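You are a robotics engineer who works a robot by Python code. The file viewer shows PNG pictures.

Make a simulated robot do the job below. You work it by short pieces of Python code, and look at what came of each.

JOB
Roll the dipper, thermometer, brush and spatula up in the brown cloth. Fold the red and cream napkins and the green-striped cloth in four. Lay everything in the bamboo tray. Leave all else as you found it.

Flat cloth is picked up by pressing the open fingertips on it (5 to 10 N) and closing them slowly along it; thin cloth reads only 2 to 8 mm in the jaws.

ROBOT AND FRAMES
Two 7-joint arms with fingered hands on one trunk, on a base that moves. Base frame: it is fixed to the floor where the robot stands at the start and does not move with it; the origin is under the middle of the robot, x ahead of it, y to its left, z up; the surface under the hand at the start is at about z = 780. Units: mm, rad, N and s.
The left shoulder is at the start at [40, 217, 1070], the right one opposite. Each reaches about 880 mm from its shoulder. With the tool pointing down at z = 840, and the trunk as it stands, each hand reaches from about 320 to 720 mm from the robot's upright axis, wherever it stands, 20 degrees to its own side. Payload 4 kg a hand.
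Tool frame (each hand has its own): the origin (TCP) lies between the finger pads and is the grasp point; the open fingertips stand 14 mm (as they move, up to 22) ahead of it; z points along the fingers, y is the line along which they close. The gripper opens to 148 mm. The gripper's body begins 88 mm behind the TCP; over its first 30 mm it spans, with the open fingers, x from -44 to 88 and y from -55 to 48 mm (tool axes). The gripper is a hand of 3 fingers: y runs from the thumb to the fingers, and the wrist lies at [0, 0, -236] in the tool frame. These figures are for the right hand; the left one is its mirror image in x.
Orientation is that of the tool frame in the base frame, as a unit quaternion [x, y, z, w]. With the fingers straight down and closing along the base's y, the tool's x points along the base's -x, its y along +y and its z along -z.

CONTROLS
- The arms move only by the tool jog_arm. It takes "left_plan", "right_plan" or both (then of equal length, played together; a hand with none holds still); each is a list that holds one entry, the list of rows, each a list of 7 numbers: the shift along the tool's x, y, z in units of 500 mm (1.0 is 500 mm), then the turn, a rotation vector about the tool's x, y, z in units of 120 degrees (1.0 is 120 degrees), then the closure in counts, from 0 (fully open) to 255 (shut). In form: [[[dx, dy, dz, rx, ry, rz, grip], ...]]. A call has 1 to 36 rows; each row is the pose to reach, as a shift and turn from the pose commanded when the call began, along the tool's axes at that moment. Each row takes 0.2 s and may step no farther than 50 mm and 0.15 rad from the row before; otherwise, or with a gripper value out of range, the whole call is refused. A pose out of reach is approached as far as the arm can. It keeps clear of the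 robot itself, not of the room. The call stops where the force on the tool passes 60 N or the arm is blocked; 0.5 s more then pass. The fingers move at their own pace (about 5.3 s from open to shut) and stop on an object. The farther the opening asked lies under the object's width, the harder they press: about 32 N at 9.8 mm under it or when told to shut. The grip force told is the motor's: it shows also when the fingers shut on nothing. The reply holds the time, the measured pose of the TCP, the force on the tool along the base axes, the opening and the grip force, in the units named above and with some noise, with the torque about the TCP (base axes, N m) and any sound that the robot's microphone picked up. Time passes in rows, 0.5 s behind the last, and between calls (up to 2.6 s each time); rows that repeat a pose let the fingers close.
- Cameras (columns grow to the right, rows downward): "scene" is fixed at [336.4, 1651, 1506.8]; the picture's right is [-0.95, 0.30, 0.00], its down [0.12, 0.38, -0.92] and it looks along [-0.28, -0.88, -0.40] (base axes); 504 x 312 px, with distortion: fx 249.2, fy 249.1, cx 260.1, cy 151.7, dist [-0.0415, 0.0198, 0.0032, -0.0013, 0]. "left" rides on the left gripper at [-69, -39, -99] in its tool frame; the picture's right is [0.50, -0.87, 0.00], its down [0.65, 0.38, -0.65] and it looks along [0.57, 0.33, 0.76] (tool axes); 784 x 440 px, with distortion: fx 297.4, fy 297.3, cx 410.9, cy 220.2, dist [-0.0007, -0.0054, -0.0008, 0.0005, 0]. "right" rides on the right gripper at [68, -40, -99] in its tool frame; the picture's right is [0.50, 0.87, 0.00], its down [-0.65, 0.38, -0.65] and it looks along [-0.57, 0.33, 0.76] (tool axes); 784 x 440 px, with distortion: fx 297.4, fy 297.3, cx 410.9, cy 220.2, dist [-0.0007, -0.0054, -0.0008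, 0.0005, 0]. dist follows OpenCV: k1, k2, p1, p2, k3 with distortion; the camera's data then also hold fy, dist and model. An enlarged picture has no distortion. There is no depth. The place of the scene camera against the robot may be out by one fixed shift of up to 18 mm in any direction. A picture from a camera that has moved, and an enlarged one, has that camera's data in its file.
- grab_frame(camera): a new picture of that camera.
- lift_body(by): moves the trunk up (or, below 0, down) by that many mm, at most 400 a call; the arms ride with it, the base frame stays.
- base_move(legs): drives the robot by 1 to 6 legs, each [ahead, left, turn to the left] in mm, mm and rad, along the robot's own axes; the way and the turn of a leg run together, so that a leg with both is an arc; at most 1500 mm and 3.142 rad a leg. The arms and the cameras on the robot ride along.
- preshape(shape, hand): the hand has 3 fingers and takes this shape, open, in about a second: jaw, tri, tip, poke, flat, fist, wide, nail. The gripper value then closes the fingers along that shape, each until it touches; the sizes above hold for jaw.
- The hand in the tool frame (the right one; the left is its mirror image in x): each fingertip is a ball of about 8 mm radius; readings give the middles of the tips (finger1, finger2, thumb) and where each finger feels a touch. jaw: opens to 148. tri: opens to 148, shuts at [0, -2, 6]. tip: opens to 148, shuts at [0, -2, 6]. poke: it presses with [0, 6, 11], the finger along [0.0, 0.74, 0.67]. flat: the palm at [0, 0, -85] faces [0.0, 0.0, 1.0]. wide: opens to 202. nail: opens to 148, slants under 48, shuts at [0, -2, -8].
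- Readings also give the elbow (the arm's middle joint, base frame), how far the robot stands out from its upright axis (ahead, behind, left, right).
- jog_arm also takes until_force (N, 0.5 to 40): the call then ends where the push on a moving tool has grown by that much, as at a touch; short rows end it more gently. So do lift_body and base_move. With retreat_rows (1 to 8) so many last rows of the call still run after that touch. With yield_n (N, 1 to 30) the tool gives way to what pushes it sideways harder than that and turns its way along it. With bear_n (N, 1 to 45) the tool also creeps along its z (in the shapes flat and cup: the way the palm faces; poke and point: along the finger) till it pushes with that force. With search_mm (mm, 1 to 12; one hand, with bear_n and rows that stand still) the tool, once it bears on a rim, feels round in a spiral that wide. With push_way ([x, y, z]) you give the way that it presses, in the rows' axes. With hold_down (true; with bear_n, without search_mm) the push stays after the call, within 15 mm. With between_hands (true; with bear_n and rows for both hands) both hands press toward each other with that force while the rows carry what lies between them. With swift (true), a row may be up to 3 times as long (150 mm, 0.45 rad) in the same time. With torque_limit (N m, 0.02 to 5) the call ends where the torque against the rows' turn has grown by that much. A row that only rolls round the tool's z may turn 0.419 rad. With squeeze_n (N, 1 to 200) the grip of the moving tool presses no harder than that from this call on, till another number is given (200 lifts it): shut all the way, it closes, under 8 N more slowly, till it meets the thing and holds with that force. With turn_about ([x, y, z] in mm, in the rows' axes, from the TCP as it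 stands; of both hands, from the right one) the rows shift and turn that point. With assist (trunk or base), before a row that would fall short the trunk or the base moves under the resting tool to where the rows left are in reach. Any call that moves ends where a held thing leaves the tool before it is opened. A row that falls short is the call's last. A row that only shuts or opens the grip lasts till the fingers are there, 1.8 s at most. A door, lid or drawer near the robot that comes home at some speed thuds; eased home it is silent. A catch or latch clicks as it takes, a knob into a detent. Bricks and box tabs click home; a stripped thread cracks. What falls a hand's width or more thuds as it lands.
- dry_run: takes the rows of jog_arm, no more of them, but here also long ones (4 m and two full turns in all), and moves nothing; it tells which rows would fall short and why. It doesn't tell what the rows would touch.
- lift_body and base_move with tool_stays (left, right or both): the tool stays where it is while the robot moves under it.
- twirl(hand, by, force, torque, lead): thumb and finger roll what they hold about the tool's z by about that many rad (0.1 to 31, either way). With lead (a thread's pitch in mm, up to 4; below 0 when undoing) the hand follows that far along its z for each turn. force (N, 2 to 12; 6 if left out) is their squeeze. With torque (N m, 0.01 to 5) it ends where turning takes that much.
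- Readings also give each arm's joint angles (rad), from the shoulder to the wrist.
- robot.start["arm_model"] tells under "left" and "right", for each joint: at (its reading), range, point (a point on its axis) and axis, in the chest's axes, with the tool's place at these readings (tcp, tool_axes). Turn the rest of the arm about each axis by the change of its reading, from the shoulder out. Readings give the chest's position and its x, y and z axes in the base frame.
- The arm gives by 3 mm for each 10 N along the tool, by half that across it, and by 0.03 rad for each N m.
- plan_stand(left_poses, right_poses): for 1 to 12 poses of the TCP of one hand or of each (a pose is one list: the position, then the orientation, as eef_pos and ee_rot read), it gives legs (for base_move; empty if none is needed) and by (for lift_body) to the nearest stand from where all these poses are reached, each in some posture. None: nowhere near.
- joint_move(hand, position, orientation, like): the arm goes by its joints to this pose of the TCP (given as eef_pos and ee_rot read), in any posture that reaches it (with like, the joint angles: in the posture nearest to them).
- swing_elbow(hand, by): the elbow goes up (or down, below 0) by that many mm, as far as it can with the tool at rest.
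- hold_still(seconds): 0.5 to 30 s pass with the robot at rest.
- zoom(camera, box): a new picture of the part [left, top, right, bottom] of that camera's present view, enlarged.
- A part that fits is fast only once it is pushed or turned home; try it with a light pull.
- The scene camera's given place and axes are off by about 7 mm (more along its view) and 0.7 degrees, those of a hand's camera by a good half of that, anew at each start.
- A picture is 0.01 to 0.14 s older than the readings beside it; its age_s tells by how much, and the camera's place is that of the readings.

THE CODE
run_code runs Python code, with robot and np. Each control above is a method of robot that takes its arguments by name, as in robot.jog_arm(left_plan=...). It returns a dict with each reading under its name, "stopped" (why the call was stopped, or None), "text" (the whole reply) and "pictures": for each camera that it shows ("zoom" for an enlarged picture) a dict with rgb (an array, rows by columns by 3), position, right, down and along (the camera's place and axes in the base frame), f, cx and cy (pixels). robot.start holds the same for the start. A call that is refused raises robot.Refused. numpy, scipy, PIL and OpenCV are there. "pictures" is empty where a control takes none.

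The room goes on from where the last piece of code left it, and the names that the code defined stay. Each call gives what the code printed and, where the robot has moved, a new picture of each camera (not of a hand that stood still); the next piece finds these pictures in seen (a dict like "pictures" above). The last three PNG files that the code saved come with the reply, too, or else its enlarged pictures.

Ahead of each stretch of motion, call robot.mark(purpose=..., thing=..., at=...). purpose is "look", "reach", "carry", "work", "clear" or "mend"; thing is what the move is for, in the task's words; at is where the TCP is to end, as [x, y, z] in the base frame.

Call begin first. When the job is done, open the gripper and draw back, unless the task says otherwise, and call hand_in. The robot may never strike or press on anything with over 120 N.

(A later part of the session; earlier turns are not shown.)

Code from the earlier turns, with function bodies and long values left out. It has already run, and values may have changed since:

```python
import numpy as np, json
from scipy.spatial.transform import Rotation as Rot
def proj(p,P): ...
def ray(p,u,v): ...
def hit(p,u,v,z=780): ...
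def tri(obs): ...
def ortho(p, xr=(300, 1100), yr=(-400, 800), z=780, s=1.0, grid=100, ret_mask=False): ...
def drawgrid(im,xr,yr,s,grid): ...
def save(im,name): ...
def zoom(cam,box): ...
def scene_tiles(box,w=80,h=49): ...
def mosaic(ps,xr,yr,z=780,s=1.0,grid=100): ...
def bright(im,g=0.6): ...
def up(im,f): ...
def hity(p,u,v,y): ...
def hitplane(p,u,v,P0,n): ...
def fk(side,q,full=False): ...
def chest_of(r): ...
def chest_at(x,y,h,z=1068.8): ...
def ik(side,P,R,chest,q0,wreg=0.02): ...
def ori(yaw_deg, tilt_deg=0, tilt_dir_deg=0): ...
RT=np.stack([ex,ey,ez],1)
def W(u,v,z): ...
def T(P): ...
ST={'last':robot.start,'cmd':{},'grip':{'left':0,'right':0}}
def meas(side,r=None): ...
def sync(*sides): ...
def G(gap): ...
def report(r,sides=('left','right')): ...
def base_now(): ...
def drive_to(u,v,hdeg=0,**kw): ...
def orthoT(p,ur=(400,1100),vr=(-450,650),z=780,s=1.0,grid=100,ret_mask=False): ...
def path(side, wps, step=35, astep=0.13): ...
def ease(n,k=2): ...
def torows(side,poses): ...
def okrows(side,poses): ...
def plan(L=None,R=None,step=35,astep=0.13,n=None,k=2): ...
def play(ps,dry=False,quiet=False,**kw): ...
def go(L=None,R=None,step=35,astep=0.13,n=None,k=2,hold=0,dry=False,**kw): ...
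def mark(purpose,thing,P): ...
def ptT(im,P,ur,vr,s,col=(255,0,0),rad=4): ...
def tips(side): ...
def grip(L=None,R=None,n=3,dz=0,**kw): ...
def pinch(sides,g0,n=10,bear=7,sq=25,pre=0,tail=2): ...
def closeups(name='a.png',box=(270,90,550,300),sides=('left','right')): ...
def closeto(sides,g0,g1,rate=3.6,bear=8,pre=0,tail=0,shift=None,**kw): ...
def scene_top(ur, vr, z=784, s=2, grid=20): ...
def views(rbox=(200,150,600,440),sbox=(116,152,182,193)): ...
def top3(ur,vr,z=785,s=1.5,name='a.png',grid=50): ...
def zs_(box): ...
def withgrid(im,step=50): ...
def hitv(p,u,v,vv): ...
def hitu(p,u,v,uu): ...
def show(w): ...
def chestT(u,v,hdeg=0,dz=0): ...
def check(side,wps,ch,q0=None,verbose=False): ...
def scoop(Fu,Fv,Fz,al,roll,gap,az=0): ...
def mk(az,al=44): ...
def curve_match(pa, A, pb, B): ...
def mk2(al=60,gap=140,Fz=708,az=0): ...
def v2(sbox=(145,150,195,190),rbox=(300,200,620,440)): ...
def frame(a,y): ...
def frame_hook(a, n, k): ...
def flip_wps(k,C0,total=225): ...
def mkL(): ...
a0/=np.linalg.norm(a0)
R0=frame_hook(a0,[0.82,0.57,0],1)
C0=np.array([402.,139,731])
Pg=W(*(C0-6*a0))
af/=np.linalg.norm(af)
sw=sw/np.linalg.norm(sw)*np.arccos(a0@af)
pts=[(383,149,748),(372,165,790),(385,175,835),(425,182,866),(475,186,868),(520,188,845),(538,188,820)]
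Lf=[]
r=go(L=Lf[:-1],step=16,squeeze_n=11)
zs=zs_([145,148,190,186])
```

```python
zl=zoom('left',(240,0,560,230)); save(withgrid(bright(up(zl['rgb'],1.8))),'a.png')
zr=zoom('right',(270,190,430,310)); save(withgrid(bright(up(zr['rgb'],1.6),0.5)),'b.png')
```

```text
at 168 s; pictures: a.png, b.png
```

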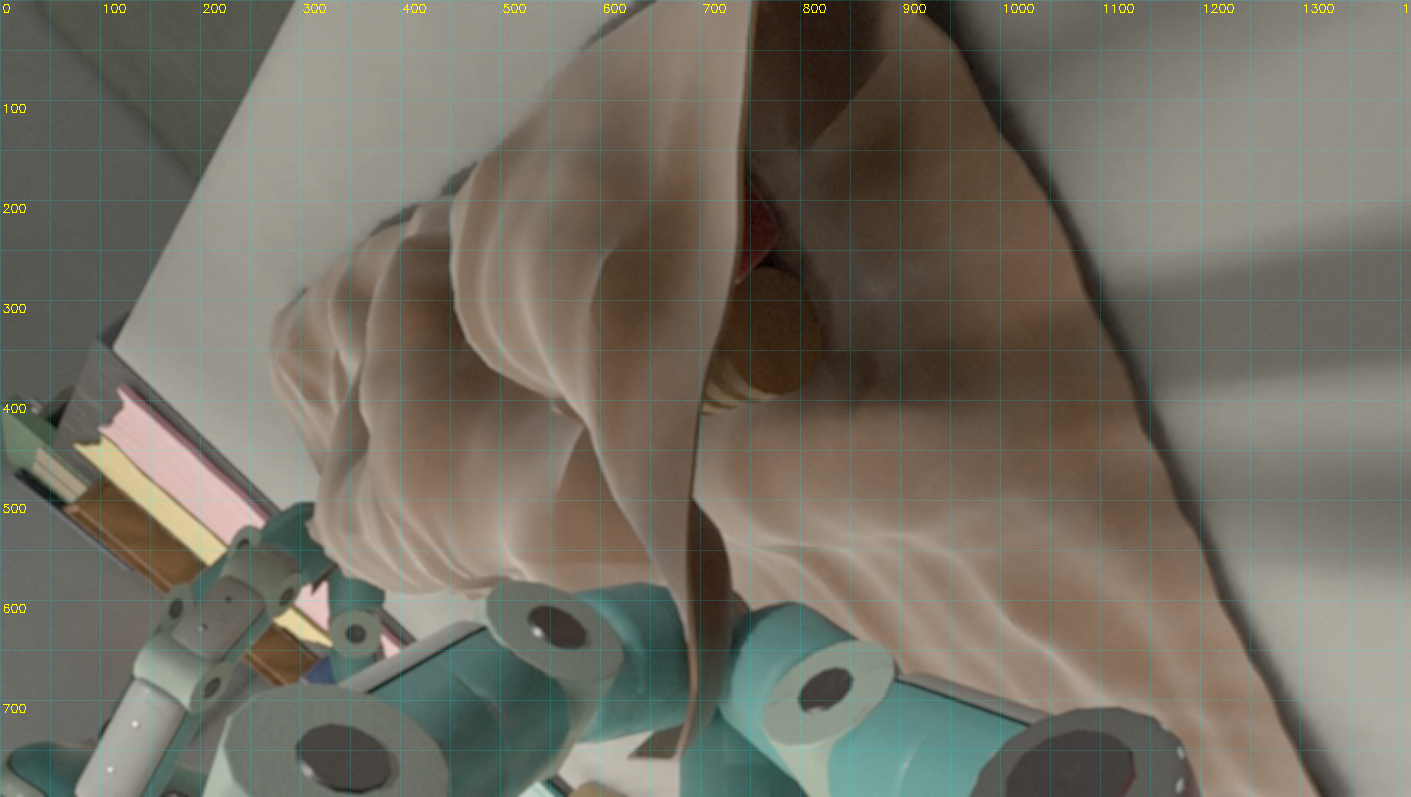

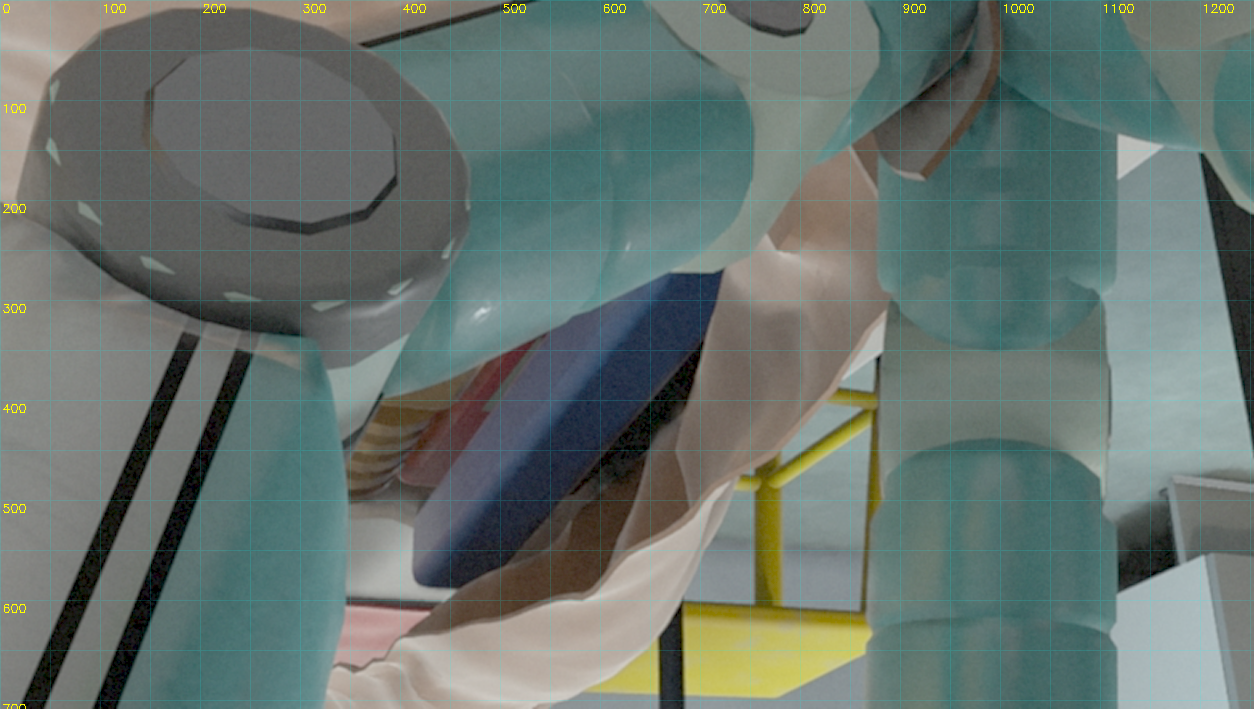

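```python
RL=ST['cmd']['left'][1]; RR=ST['cmd']['right'][1]
def lean(Rm,a):
    a=RT@np.array(a,float); a/=np.linalg.norm(a); z=Rm[:,2]; c=np.cross(z,a); s=np.linalg.norm(c)
    return Rot.from_rotvec(c/s*np.arctan2(s,z@a)).as_matrix()@Rm
RL2=lean(RL,[-0.15,-0.55,-0.82])@Rot.from_euler('z',-np.radians(20)).as_matrix(); RR2=lean(RR,[-0.28,0.30,-0.91])
def cp(u,v,z,Rm,g=None): return (W(u,v,z)-6*Rm[:,2],Rm,g)
Lw=[cp(535,194,822,RL2),cp(534,197,797,RL2)]; Rw=[cp(533,-58,820,RR2),cp(536,-62,797,RR2)]
mark('work','brown cloth',Lw[-1][0])
d=go(L=Lw,R=Rw,step=10,dry=True)
if 'every row' in d['text']:
    r=go(L=Lw,R=Rw,step=10); print(r['left_fingertips'],r['right_fingertips'])
    zs=zs_([140,150,185,188]); save(withgrid(bright(up(zs['rgb'],2.6))),'a.png')
    save(bright(up(zoom('right',(150,0,600,330))['rgb'],1.6)),'b.png')
    save(bright(up(zoom('left',(200,0,650,330))['rgb'],1.6)),'c.png')
```

```text
DRY 8 every row is in reach
left fingertips at the last pose, as now bent (base frame): [[512.0, 226.0, 802.0], [527.0, 231.0, 797.0], [517.0, 236.0, 794.0]]
right fingertips at the last pose, as now bent (base frame): [[534.0, -29.0, 797.0], [534.0, -20.0, 801.0], [546.0, -23.0, 795.0]]
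t 170.4 stopped: None
  left uvz [535.6 200.2 802.8] zdir [-0.15 -0.55 -0.82] yaw 287.4 F [-1.3, 1.4, 1.1] gap 0.0 gf 11.3 q [ 1.27  0.5  -1.02  1.18 -2.05  1.98  1.78]
  right uvz [538.1 -64.3 804.1] zdir [-0.28  0.3  -0.91] yaw 184.6 F [-1.0, 0.6, -0.2] gap 0.0 gf 12.2 q [ 1.66  0.39 -1.79  0.94 -1.6   1.9  -0.14]
   left joints allow a turn about the tool's z of: [4.712, -1.571] | right joints allow a turn about the tool's z of: [3.142, -2.793]
[[-8.9, 7.3, 7.9], [7.0, 4.1, 7.8], [-0.5, -4.5, 7.9]] [[4.9, 5.4, 7.2], [-5.2, 4.9, 7.3], [0.0, -7.7, 7.2]]
at 170 s; pictures: scene, right, left, a.png, b.png, c.png
```

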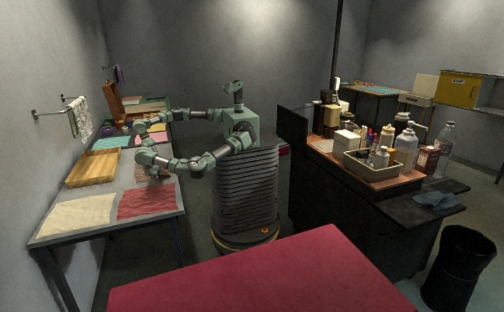

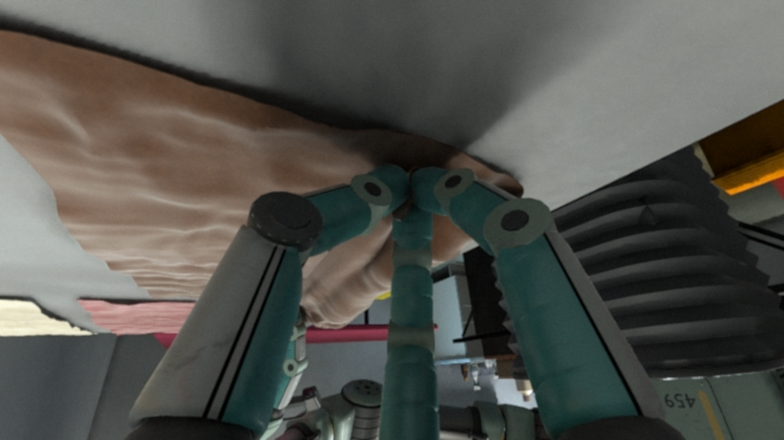

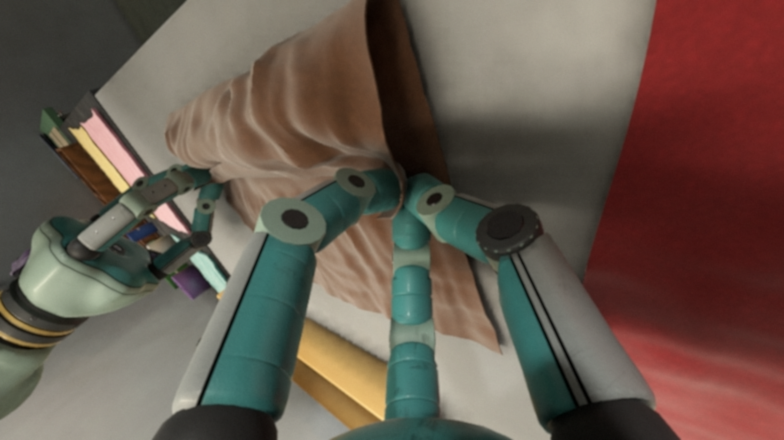

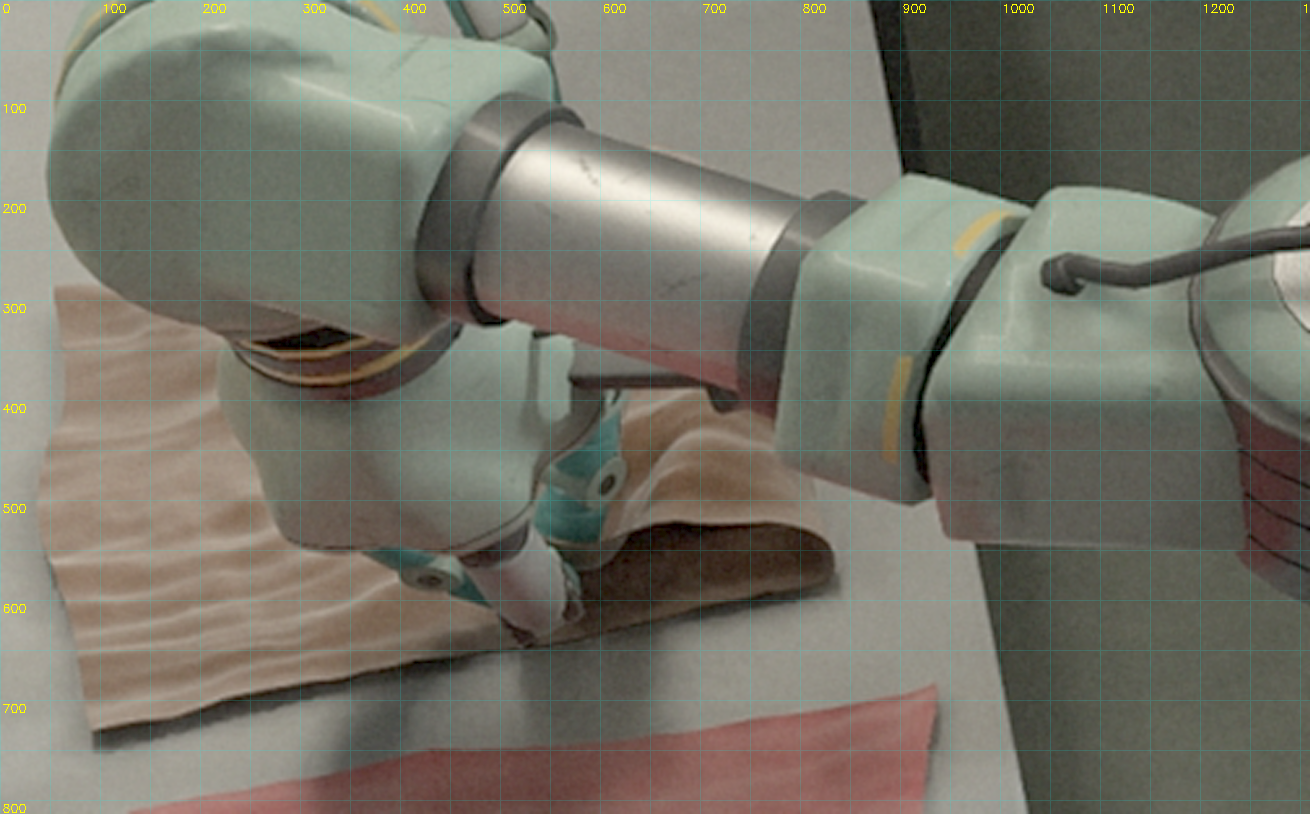

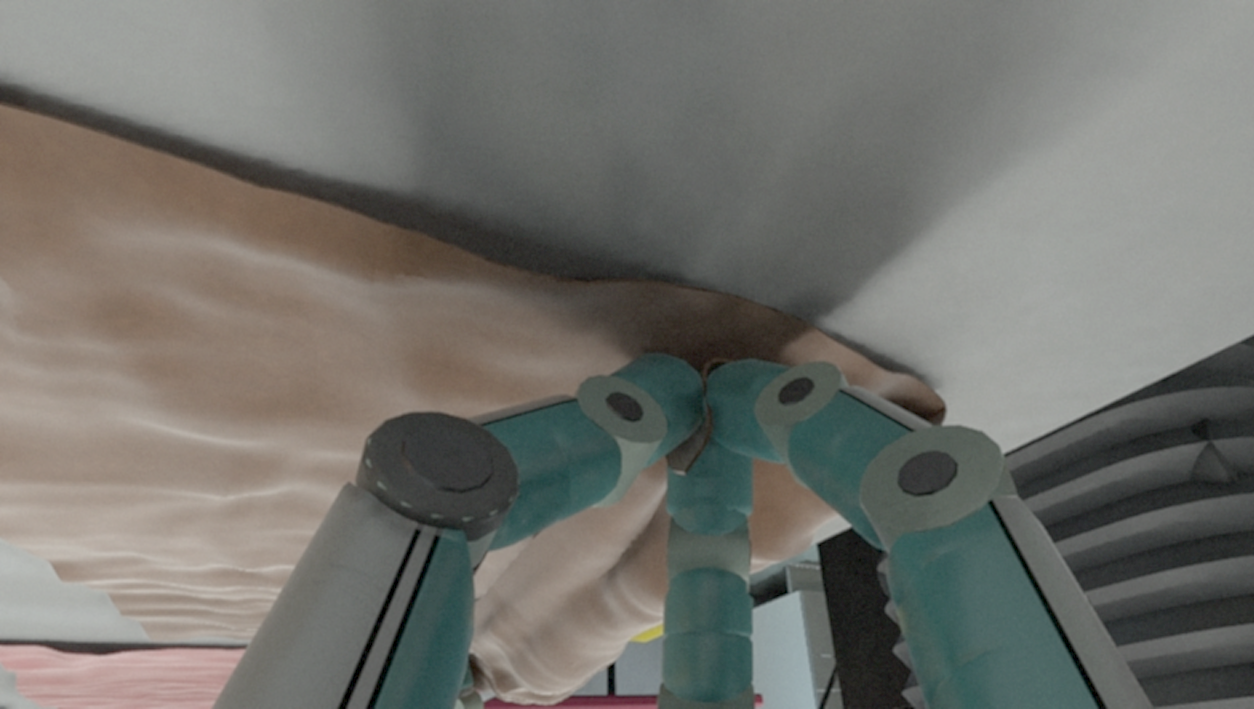

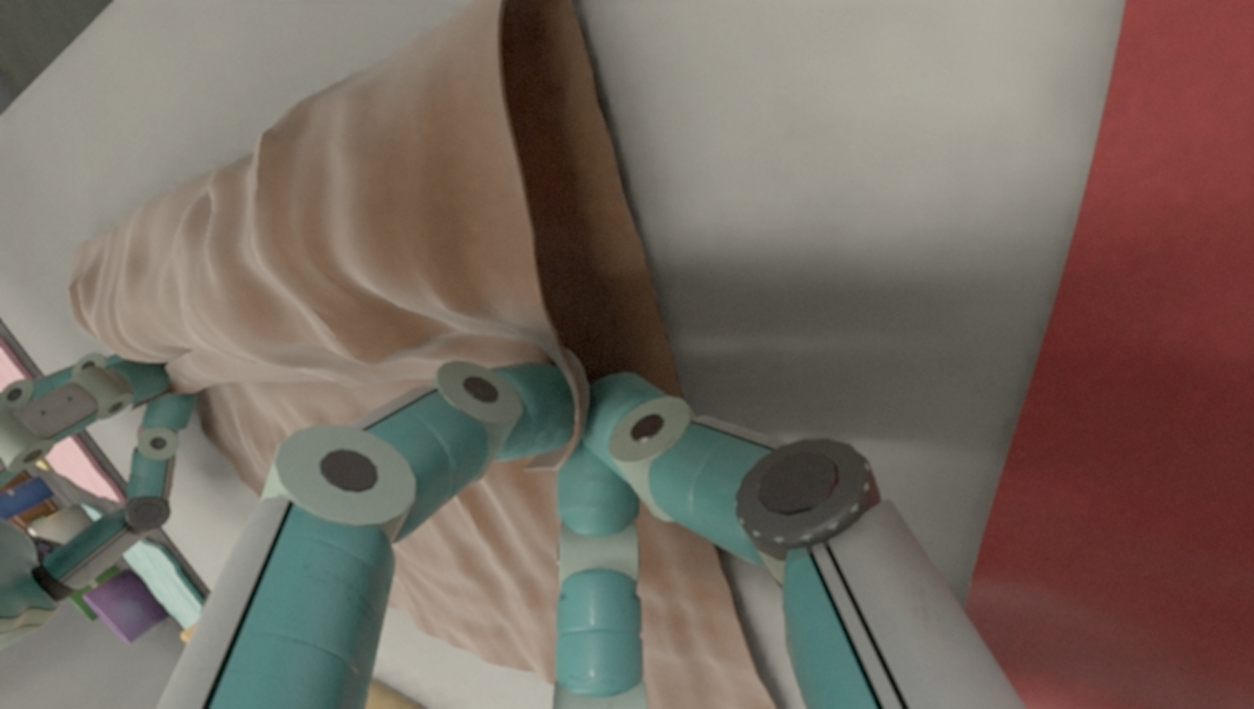

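```python
Lw=[cp(519,197,792.5,RL2)]; Rw=[cp(524,-62,792.5,RR2)]
r=go(L=Lw,R=Rw,step=5,k=1)
mark('clear','brown cloth',W(545,215,860))
r=grip(L=G(30),R=G(30),n=2,dz=1,quiet=True)
Lw=[(W(533,212,825),RL2,G(42)),(W(545,215,865),ori(292,12,-90),G(70))]
Rw=[(W(536,-76,825),RR2,G(42)),(W(545,-85,865),ori(150,8,90),G(70))]
r=go(L=Lw,R=Rw,step=20)
pl,pr=top3((400,720),(-120,280),name='c.png')
zs=zs_([140,150,185,188]); save(withgrid(bright(up(zs['rgb'],2.6))),'a.png')
```

```text
t 171.7 stopped: None
  left uvz [520.9 200.4 798.7] zdir [-0.15 -0.55 -0.82] yaw 287.5 F [-0.8, 1.5, 0.3] gap 0.0 gf 11.3 q [ 1.24  0.53 -1.    1.27 -2.05  1.97  1.83]
  right uvz [525.7 -64.2 799.5] zdir [-0.28  0.3  -0.91] yaw 184.6 F [-0.1, 1.4, -1.1] gap 0.0 gf 12.0 q [ 1.65  0.44 -1.77  1.04 -1.6   1.86 -0.06]
   left joints allow a turn about the tool's z of: [4.887, -1.571] | right joints allow a turn about the tool's z of: [2.967, -2.793]
t 175.7 stopped: None
  left uvz [545.1 215.2 865.9] zdir [ 0.   -0.21 -0.98] yaw 292.3 F [-0.7, 0.9, -0.2] gap 69.7 gf 0.1 q [ 1.53  0.48 -1.22  1.31 -2.28  2.13  2.06]
  right uvz [544.9 -86.  866.7] zdir [ 0.    0.13 -0.99] yaw 150.3 F [0.4, -0.1, -1.4] gap 69.2 gf 0.0 q [ 1.83  0.52 -1.77  1.32 -1.79  1.75  0.76]
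   left joints allow a turn about the tool's z of: [5.236, -1.222] | right joints allow a turn about the tool's z of: [2.269, -3.665]
at 176 s; pictures: scene, right, left, c.png, a.png
```

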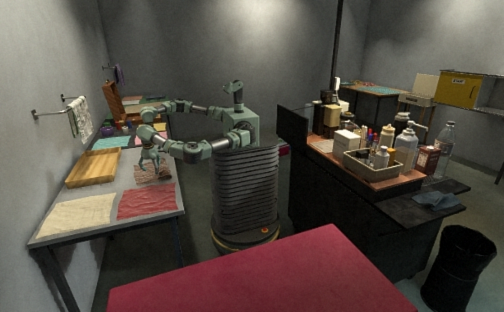

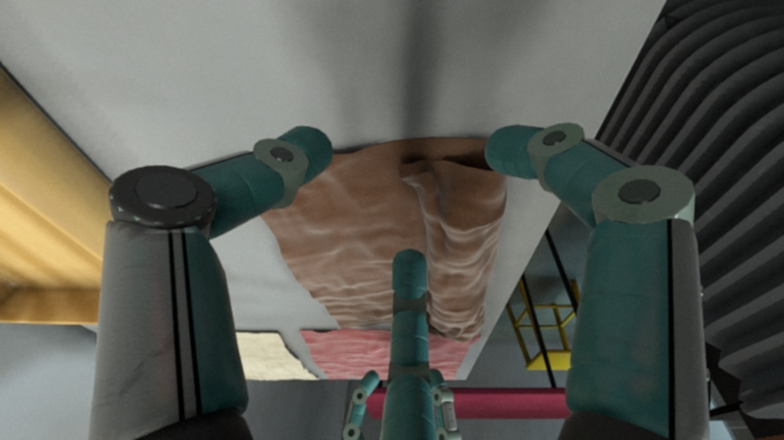

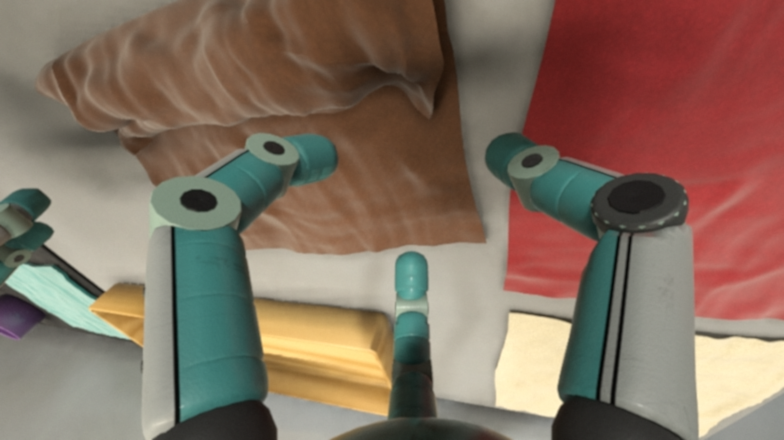

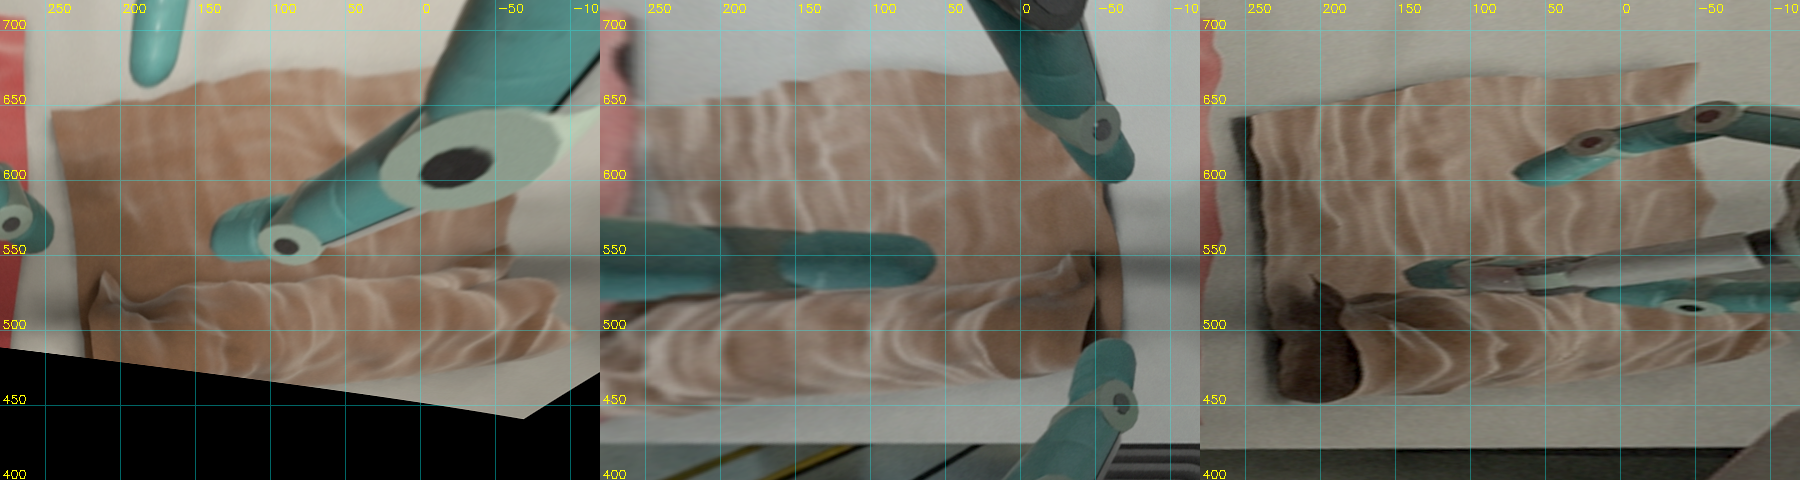

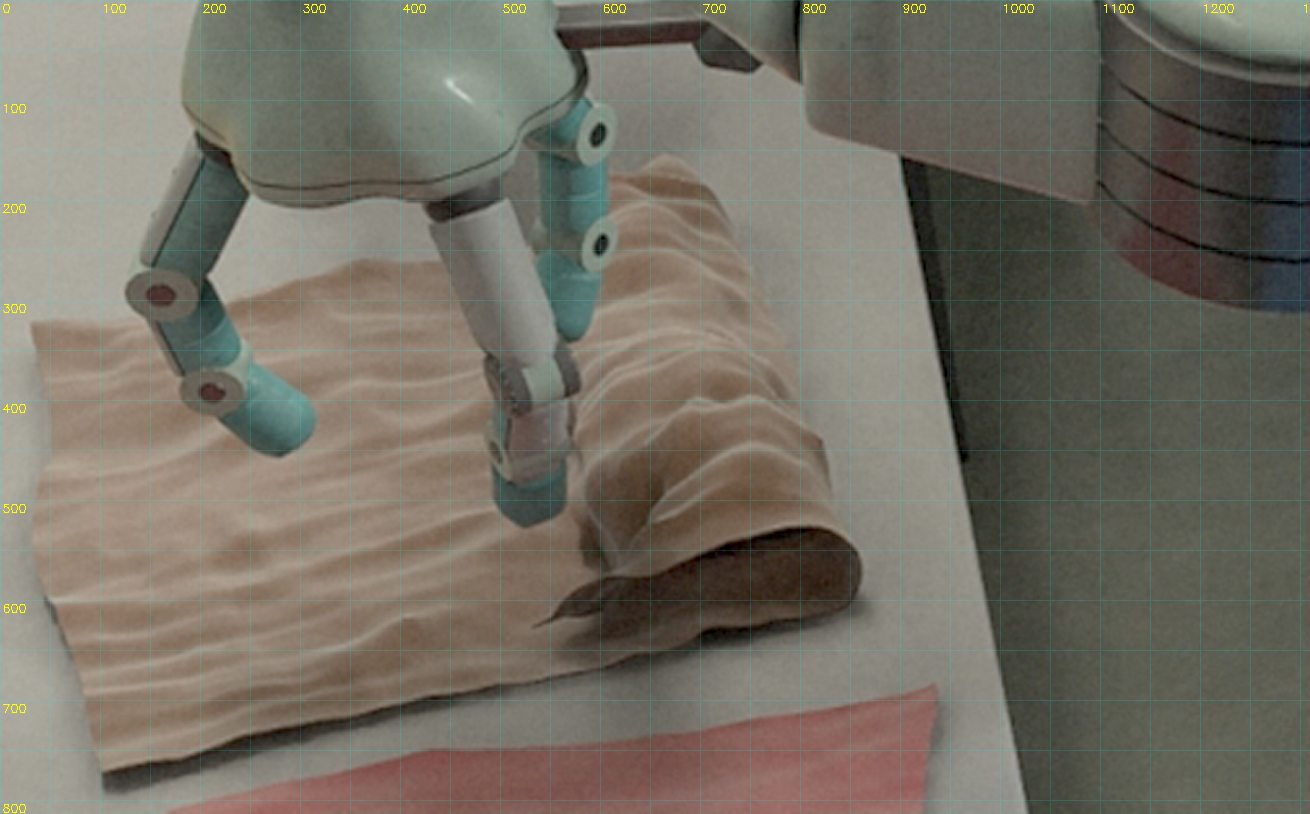

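```python
import inspect
pl,pr=top3((400,760),(-120,320),z=783,s=1.4,name='a.png')
save(bright(np.vstack([pl['rgb'],pr['rgb']]),0.8),'b.png')
ps=robot.grab_frame(camera='scene')['pictures']['scene']
from PIL import Image
Image.fromarray(ps['rgb']).resize((1512,936),Image.LANCZOS).save('c.png')
report(ST['last'])
```

```text
t 175.7 stopped: None
  left uvz [545.1 215.2 865.9] zdir [ 0.   -0.21 -0.98] yaw 292.3 F [-0.7, 0.9, -0.2] gap 69.7 gf 0.1 q [ 1.53  0.48 -1.22  1.31 -2.28  2.13  2.06]
  right uvz [544.9 -86.  866.7] zdir [ 0.    0.13 -0.99] yaw 150.3 F [0.4, -0.1, -1.4] gap 69.2 gf 0.0 q [ 1.83  0.52 -1.77  1.32 -1.79  1.75  0.76]
   left joints allow a turn about the tool's z of: [5.236, -1.222] | right joints allow a turn about the tool's z of: [2.269, -3.665]
at 176 s; pictures: a.png, b.png, c.png
```

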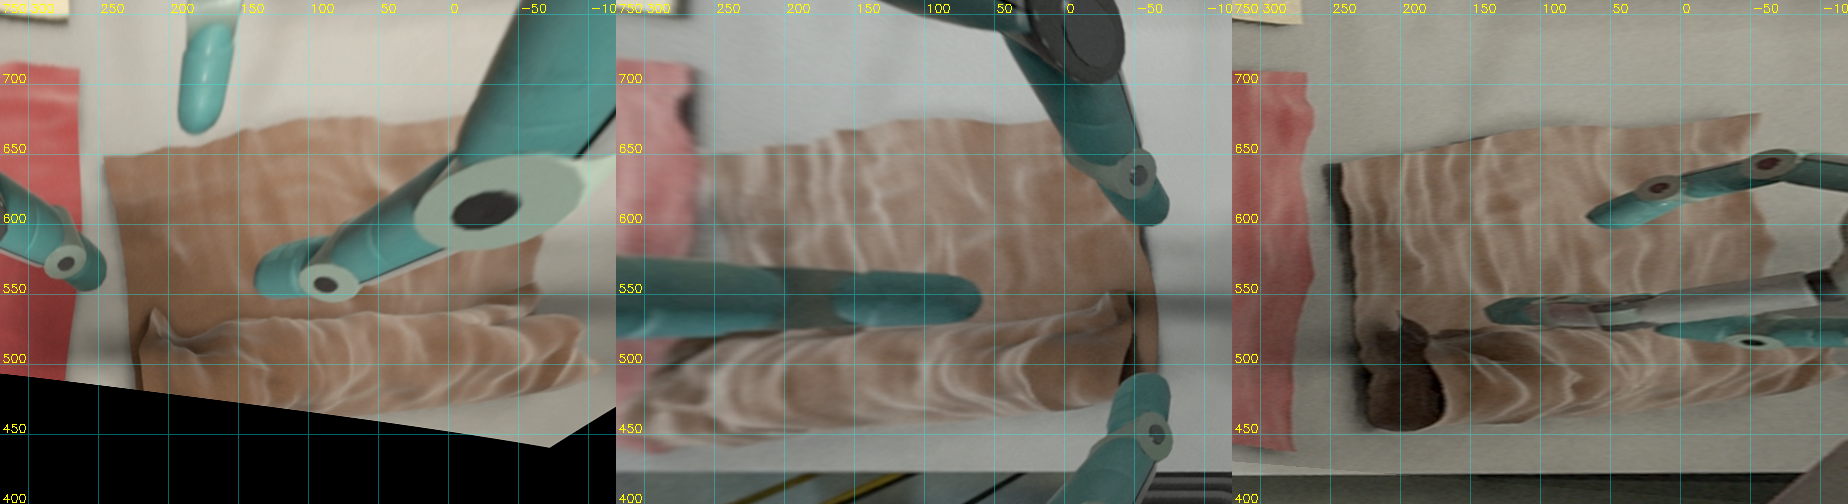

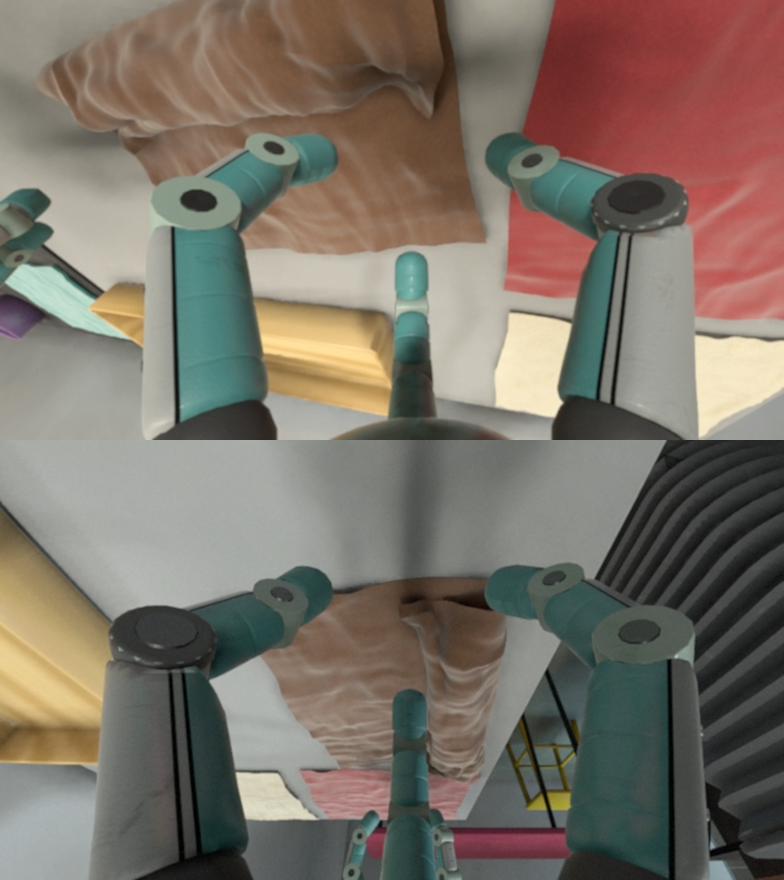

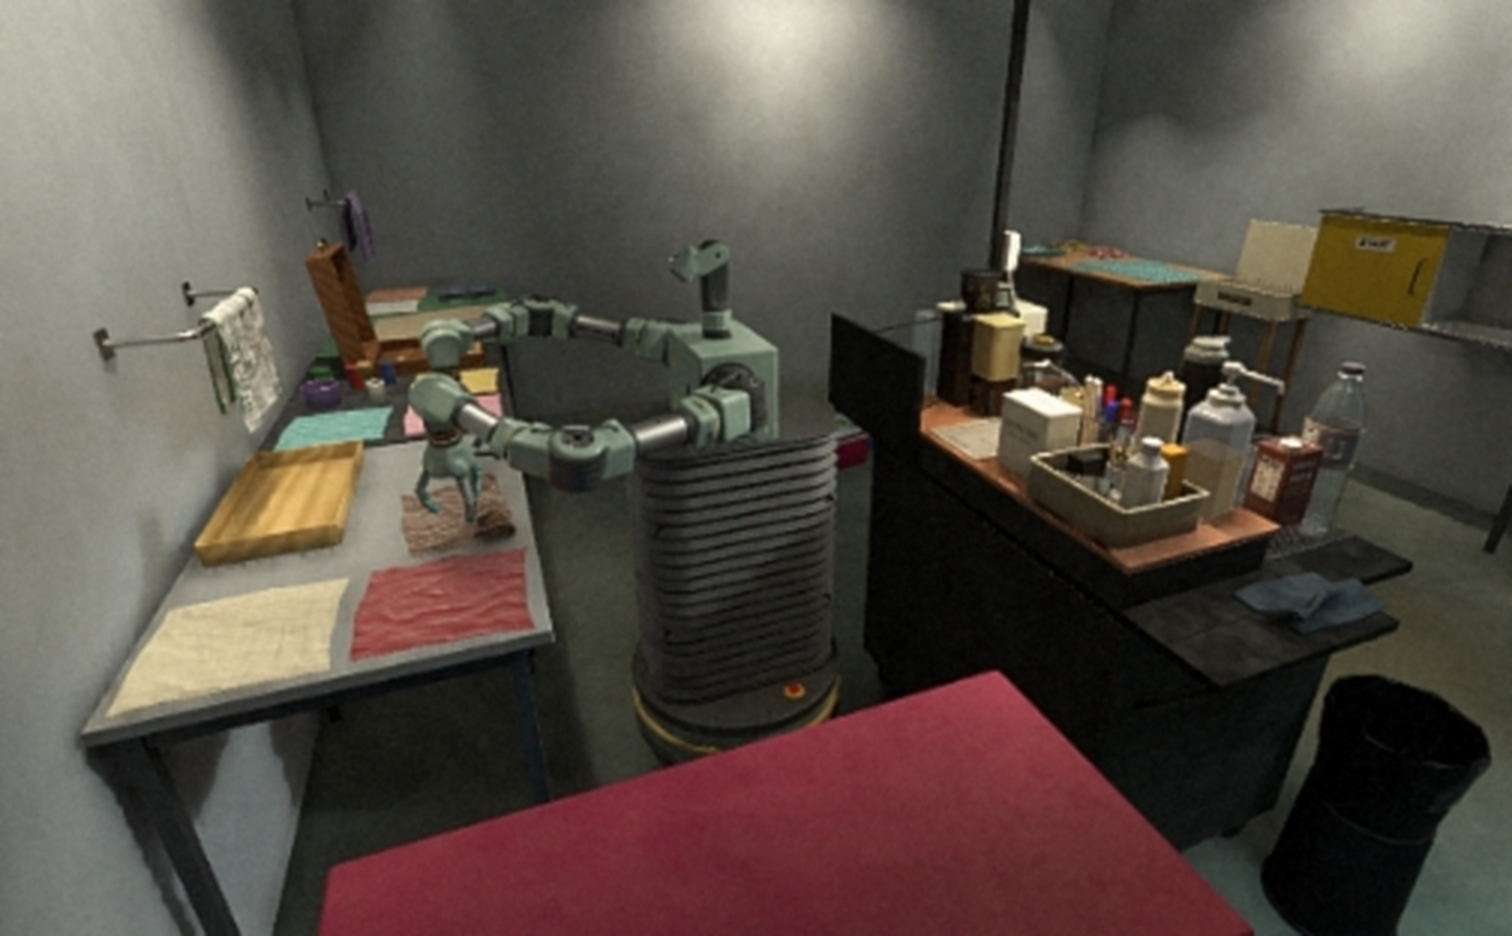

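```python
RL=ori(250); RR=ori(123)
ch=chestT(45,80,0,-45)
wl=[(W(618,184,815),RL),(W(618,184,795),RL),(W(540,175,870),RL),(W(470,168,840),RL)]
wr=[(W(638,3,815),RR),(W(638,3,795),RR),(W(560,-3,870),RR),(W(490,-10,840),RR)]
print(check('left',wl,ch,verbose=True),check('right',wr,ch,verbose=True))
mark('reach','far corners of the brown cloth',W(618,184,812))
drive_to(45,80,0)
go(L=[(W(618,184,812),RL,G(88))],R=[(W(638,3,812),RR,G(88))],step=20,hold=1,squeeze_n=5)
print(tips('left'),tips('right'))
pl,pr=top3((480,760),(-120,320),z=782,s=1.4,name='a.png')
save(bright(np.vstack([pl['rgb'],pr['rgb']]),0.8),'b.png')
```

```text
[ 1.56  0.36 -1.47  1.33 -2.29  2.05  1.51] 0.0 0.0 elbow [ 438.  396. 1025.]
   [ 1.52  0.36 -1.47  1.34 -2.31  2.02  1.52] 0.0 0.0 elbow [ 437.  396. 1011.]
   [ 1.63  0.44 -1.4   1.68 -2.26  2.19  1.71] 0.0 0.0 elbow [ 427.  425. 1052.]
   [ 1.53  0.48 -1.35  1.98 -2.3   2.21  1.95] 0.0 0.0 elbow [ 423.  438. 1019.]
   [ 1.72  0.24 -1.79  1.17 -1.9   1.76  1.35] 0.0 0.0 elbow [ 443. -196. 1075.]
   [ 1.69  0.24 -1.8   1.18 -1.92  1.73  1.37] 0.0 0.0 elbow [ 445. -196. 1062.]
   [ 1.84  0.38 -1.73  1.57 -1.89  1.83  1.58] 0.0 0.0 elbow [ 423. -246. 1114.]
   [ 1.78  0.48 -1.7   1.91 -1.95  1.79  1.84] 0.0 0.0 elbow [ 416. -279. 1094.]
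(np.float64(0.0), np.float64(0.53)) (np.float64(0.0), np.float64(0.61))
base uv [41.1 78.7] head -0.04
t 177.7 stopped: None
  left uvz [630.7 215.3 866.2] zdir [-0.   -0.21 -0.98] yaw 292.3 F [-0.6, 0.9, 0.3] gap 69.7 gf 0.1 q [ 1.53  0.48 -1.22  1.31 -2.28  2.13  2.06]
  right uvz [630.4 -85.7 867.1] zdir [ 0.    0.13 -0.99] yaw 150.4 F [-0.6, -0.1, -0.4] gap 69.2 gf 0.0 q [ 1.83  0.52 -1.77  1.32 -1.79  1.75  0.76]
t 180.0 stopped: None
  left uvz [618.1 184.3 811.6] zdir [-0.  0. -1.] yaw 250.1 F [0.2, 0.0, 0.9] gap 87.6 gf 0.0 q [ 1.57  0.36 -1.47  1.35 -2.28  2.05  1.52]
  right uvz [638.6   3.4 811.9] zdir [-0.  0. -1.] yaw 122.9 F [-0.8, -0.4, -0.7] gap 87.6 gf 0.1 q [ 1.74  0.25 -1.8   1.19 -1.9   1.75  1.37]
   left joints allow a turn about the tool's z of: [4.538, -1.745] | right joints allow a turn about the tool's z of: [1.745, -4.363]
[array([552.47, 214.46, 806.3 ]), array([639.24, 190.93, 805.24]), array([617.44, 277.7 , 805.87])] [array([585.39,  41.97, 806.52]), array([656.91,  95.95, 805.58]), array([667.86,   6.93, 805.9 ])]
at 180 s; pictures: scene, right, left, a.png, b.png
```

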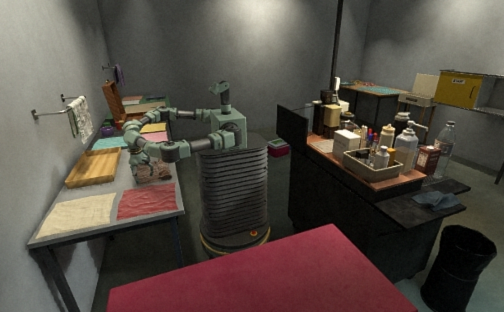

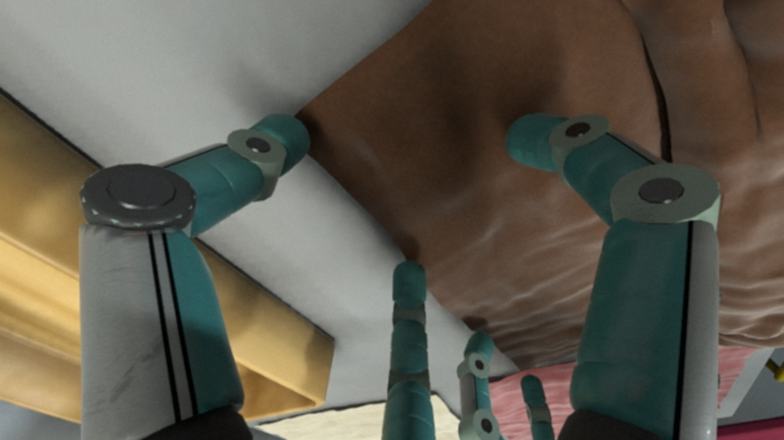

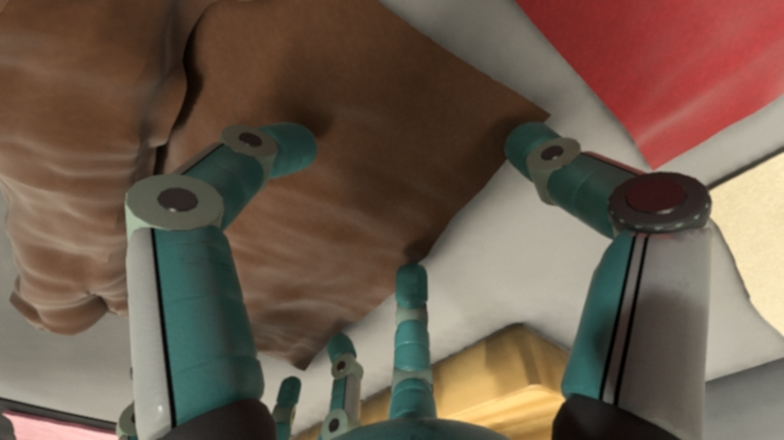

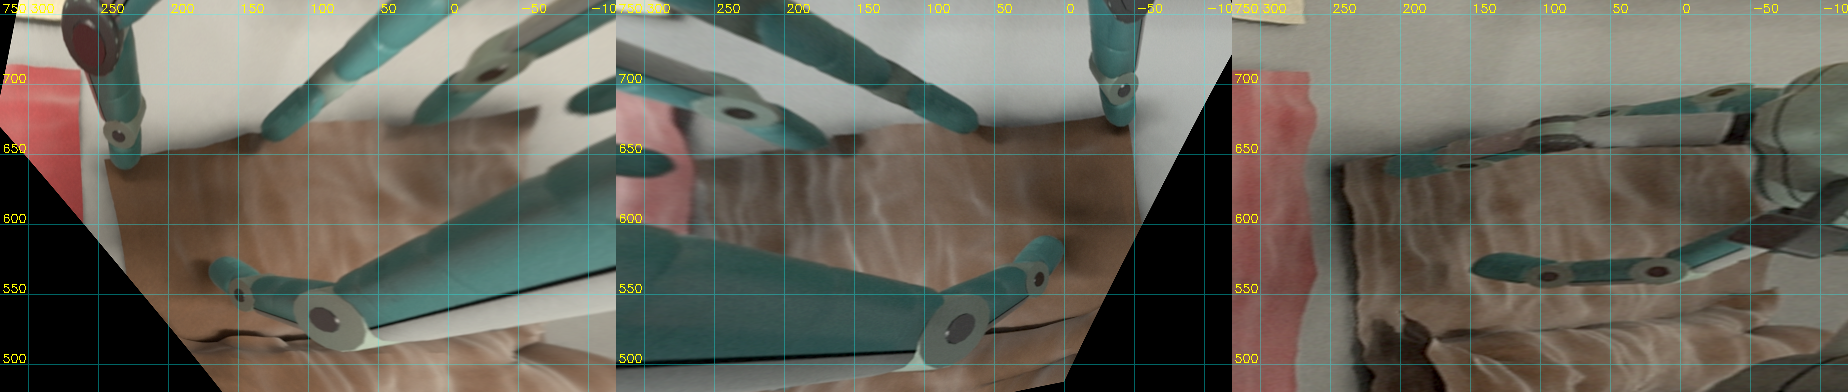

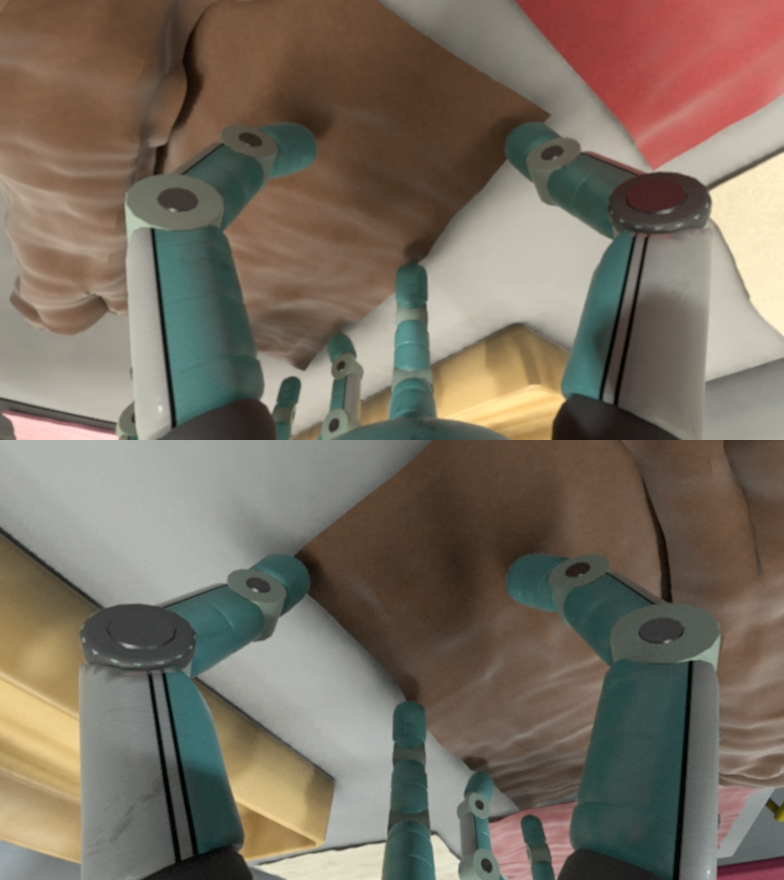

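```python
go(L=[(W(617,183,797),RL,G(88))],R=[(W(636,6,797),RR,G(88))],n=3,quiet=True)
r=grip(L=G(88),R=G(88),n=4,bear_n=7,squeeze_n=5)
t0=r['time_s']
r=grip(L=255,R=255,n=4,bear_n=7,squeeze_n=5)
print(r['time_s']-t0)
pl,pr=top3((430,710),(-120,320),z=782,s=1.4,name='a.png')
```

```text
t 182.5 stopped: None
  left uvz [617.6 183.1 795.4] zdir [ 0. -0. -1.] yaw 250.1 F [-1.0, 0.7, 7.4] gap 88.2 gf 0.0 q [ 1.53  0.36 -1.47  1.35 -2.3   2.02  1.53]
  right uvz [636.    6.5 795.4] zdir [-0.  0. -1.] yaw 122.9 F [0.4, -1.1, 7.9] gap 87.9 gf 0.1 q [ 1.7   0.24 -1.8   1.2  -1.91  1.72  1.39]
   left_mean force: [-0.19, 0.37, 5.73] | right_mean force: [0.4, -0.68, 5.64] | left joints allow a turn about the tool's z of: [4.712, -1.745] | right joints allow a turn about the tool's z of: [1.92, -4.363]
t 188.1 stopped: None
  left uvz [616.6 183.  796. ] zdir [-0. -0. -1.] yaw 250.0 F [-1.0, -0.2, 7.5] gap 10.9 gf 5.1 q [ 1.53  0.36 -1.47  1.36 -2.3   2.02  1.54]
  right uvz [636.7   6.7 795.8] zdir [ 0.  0. -1.] yaw 122.9 F [0.2, -1.1, 7.0] gap 12.0 gf 4.1 q [ 1.7   0.24 -1.8   1.2  -1.91  1.72  1.4 ]
   left_mean force: [-0.75, 0.32, 7.11] | right_mean force: [-0.18, -1.57, 6.78] | right_touch: [[11.7, 4.3, 14.9], -, -] | left joints allow a turn about the tool's z of: [4.712, -1.745] | right joints allow a turn about the tool's z of: [1.92, -4.363]
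5.599999999999994
at 188 s; pictures: scene, right, left, a.png
```

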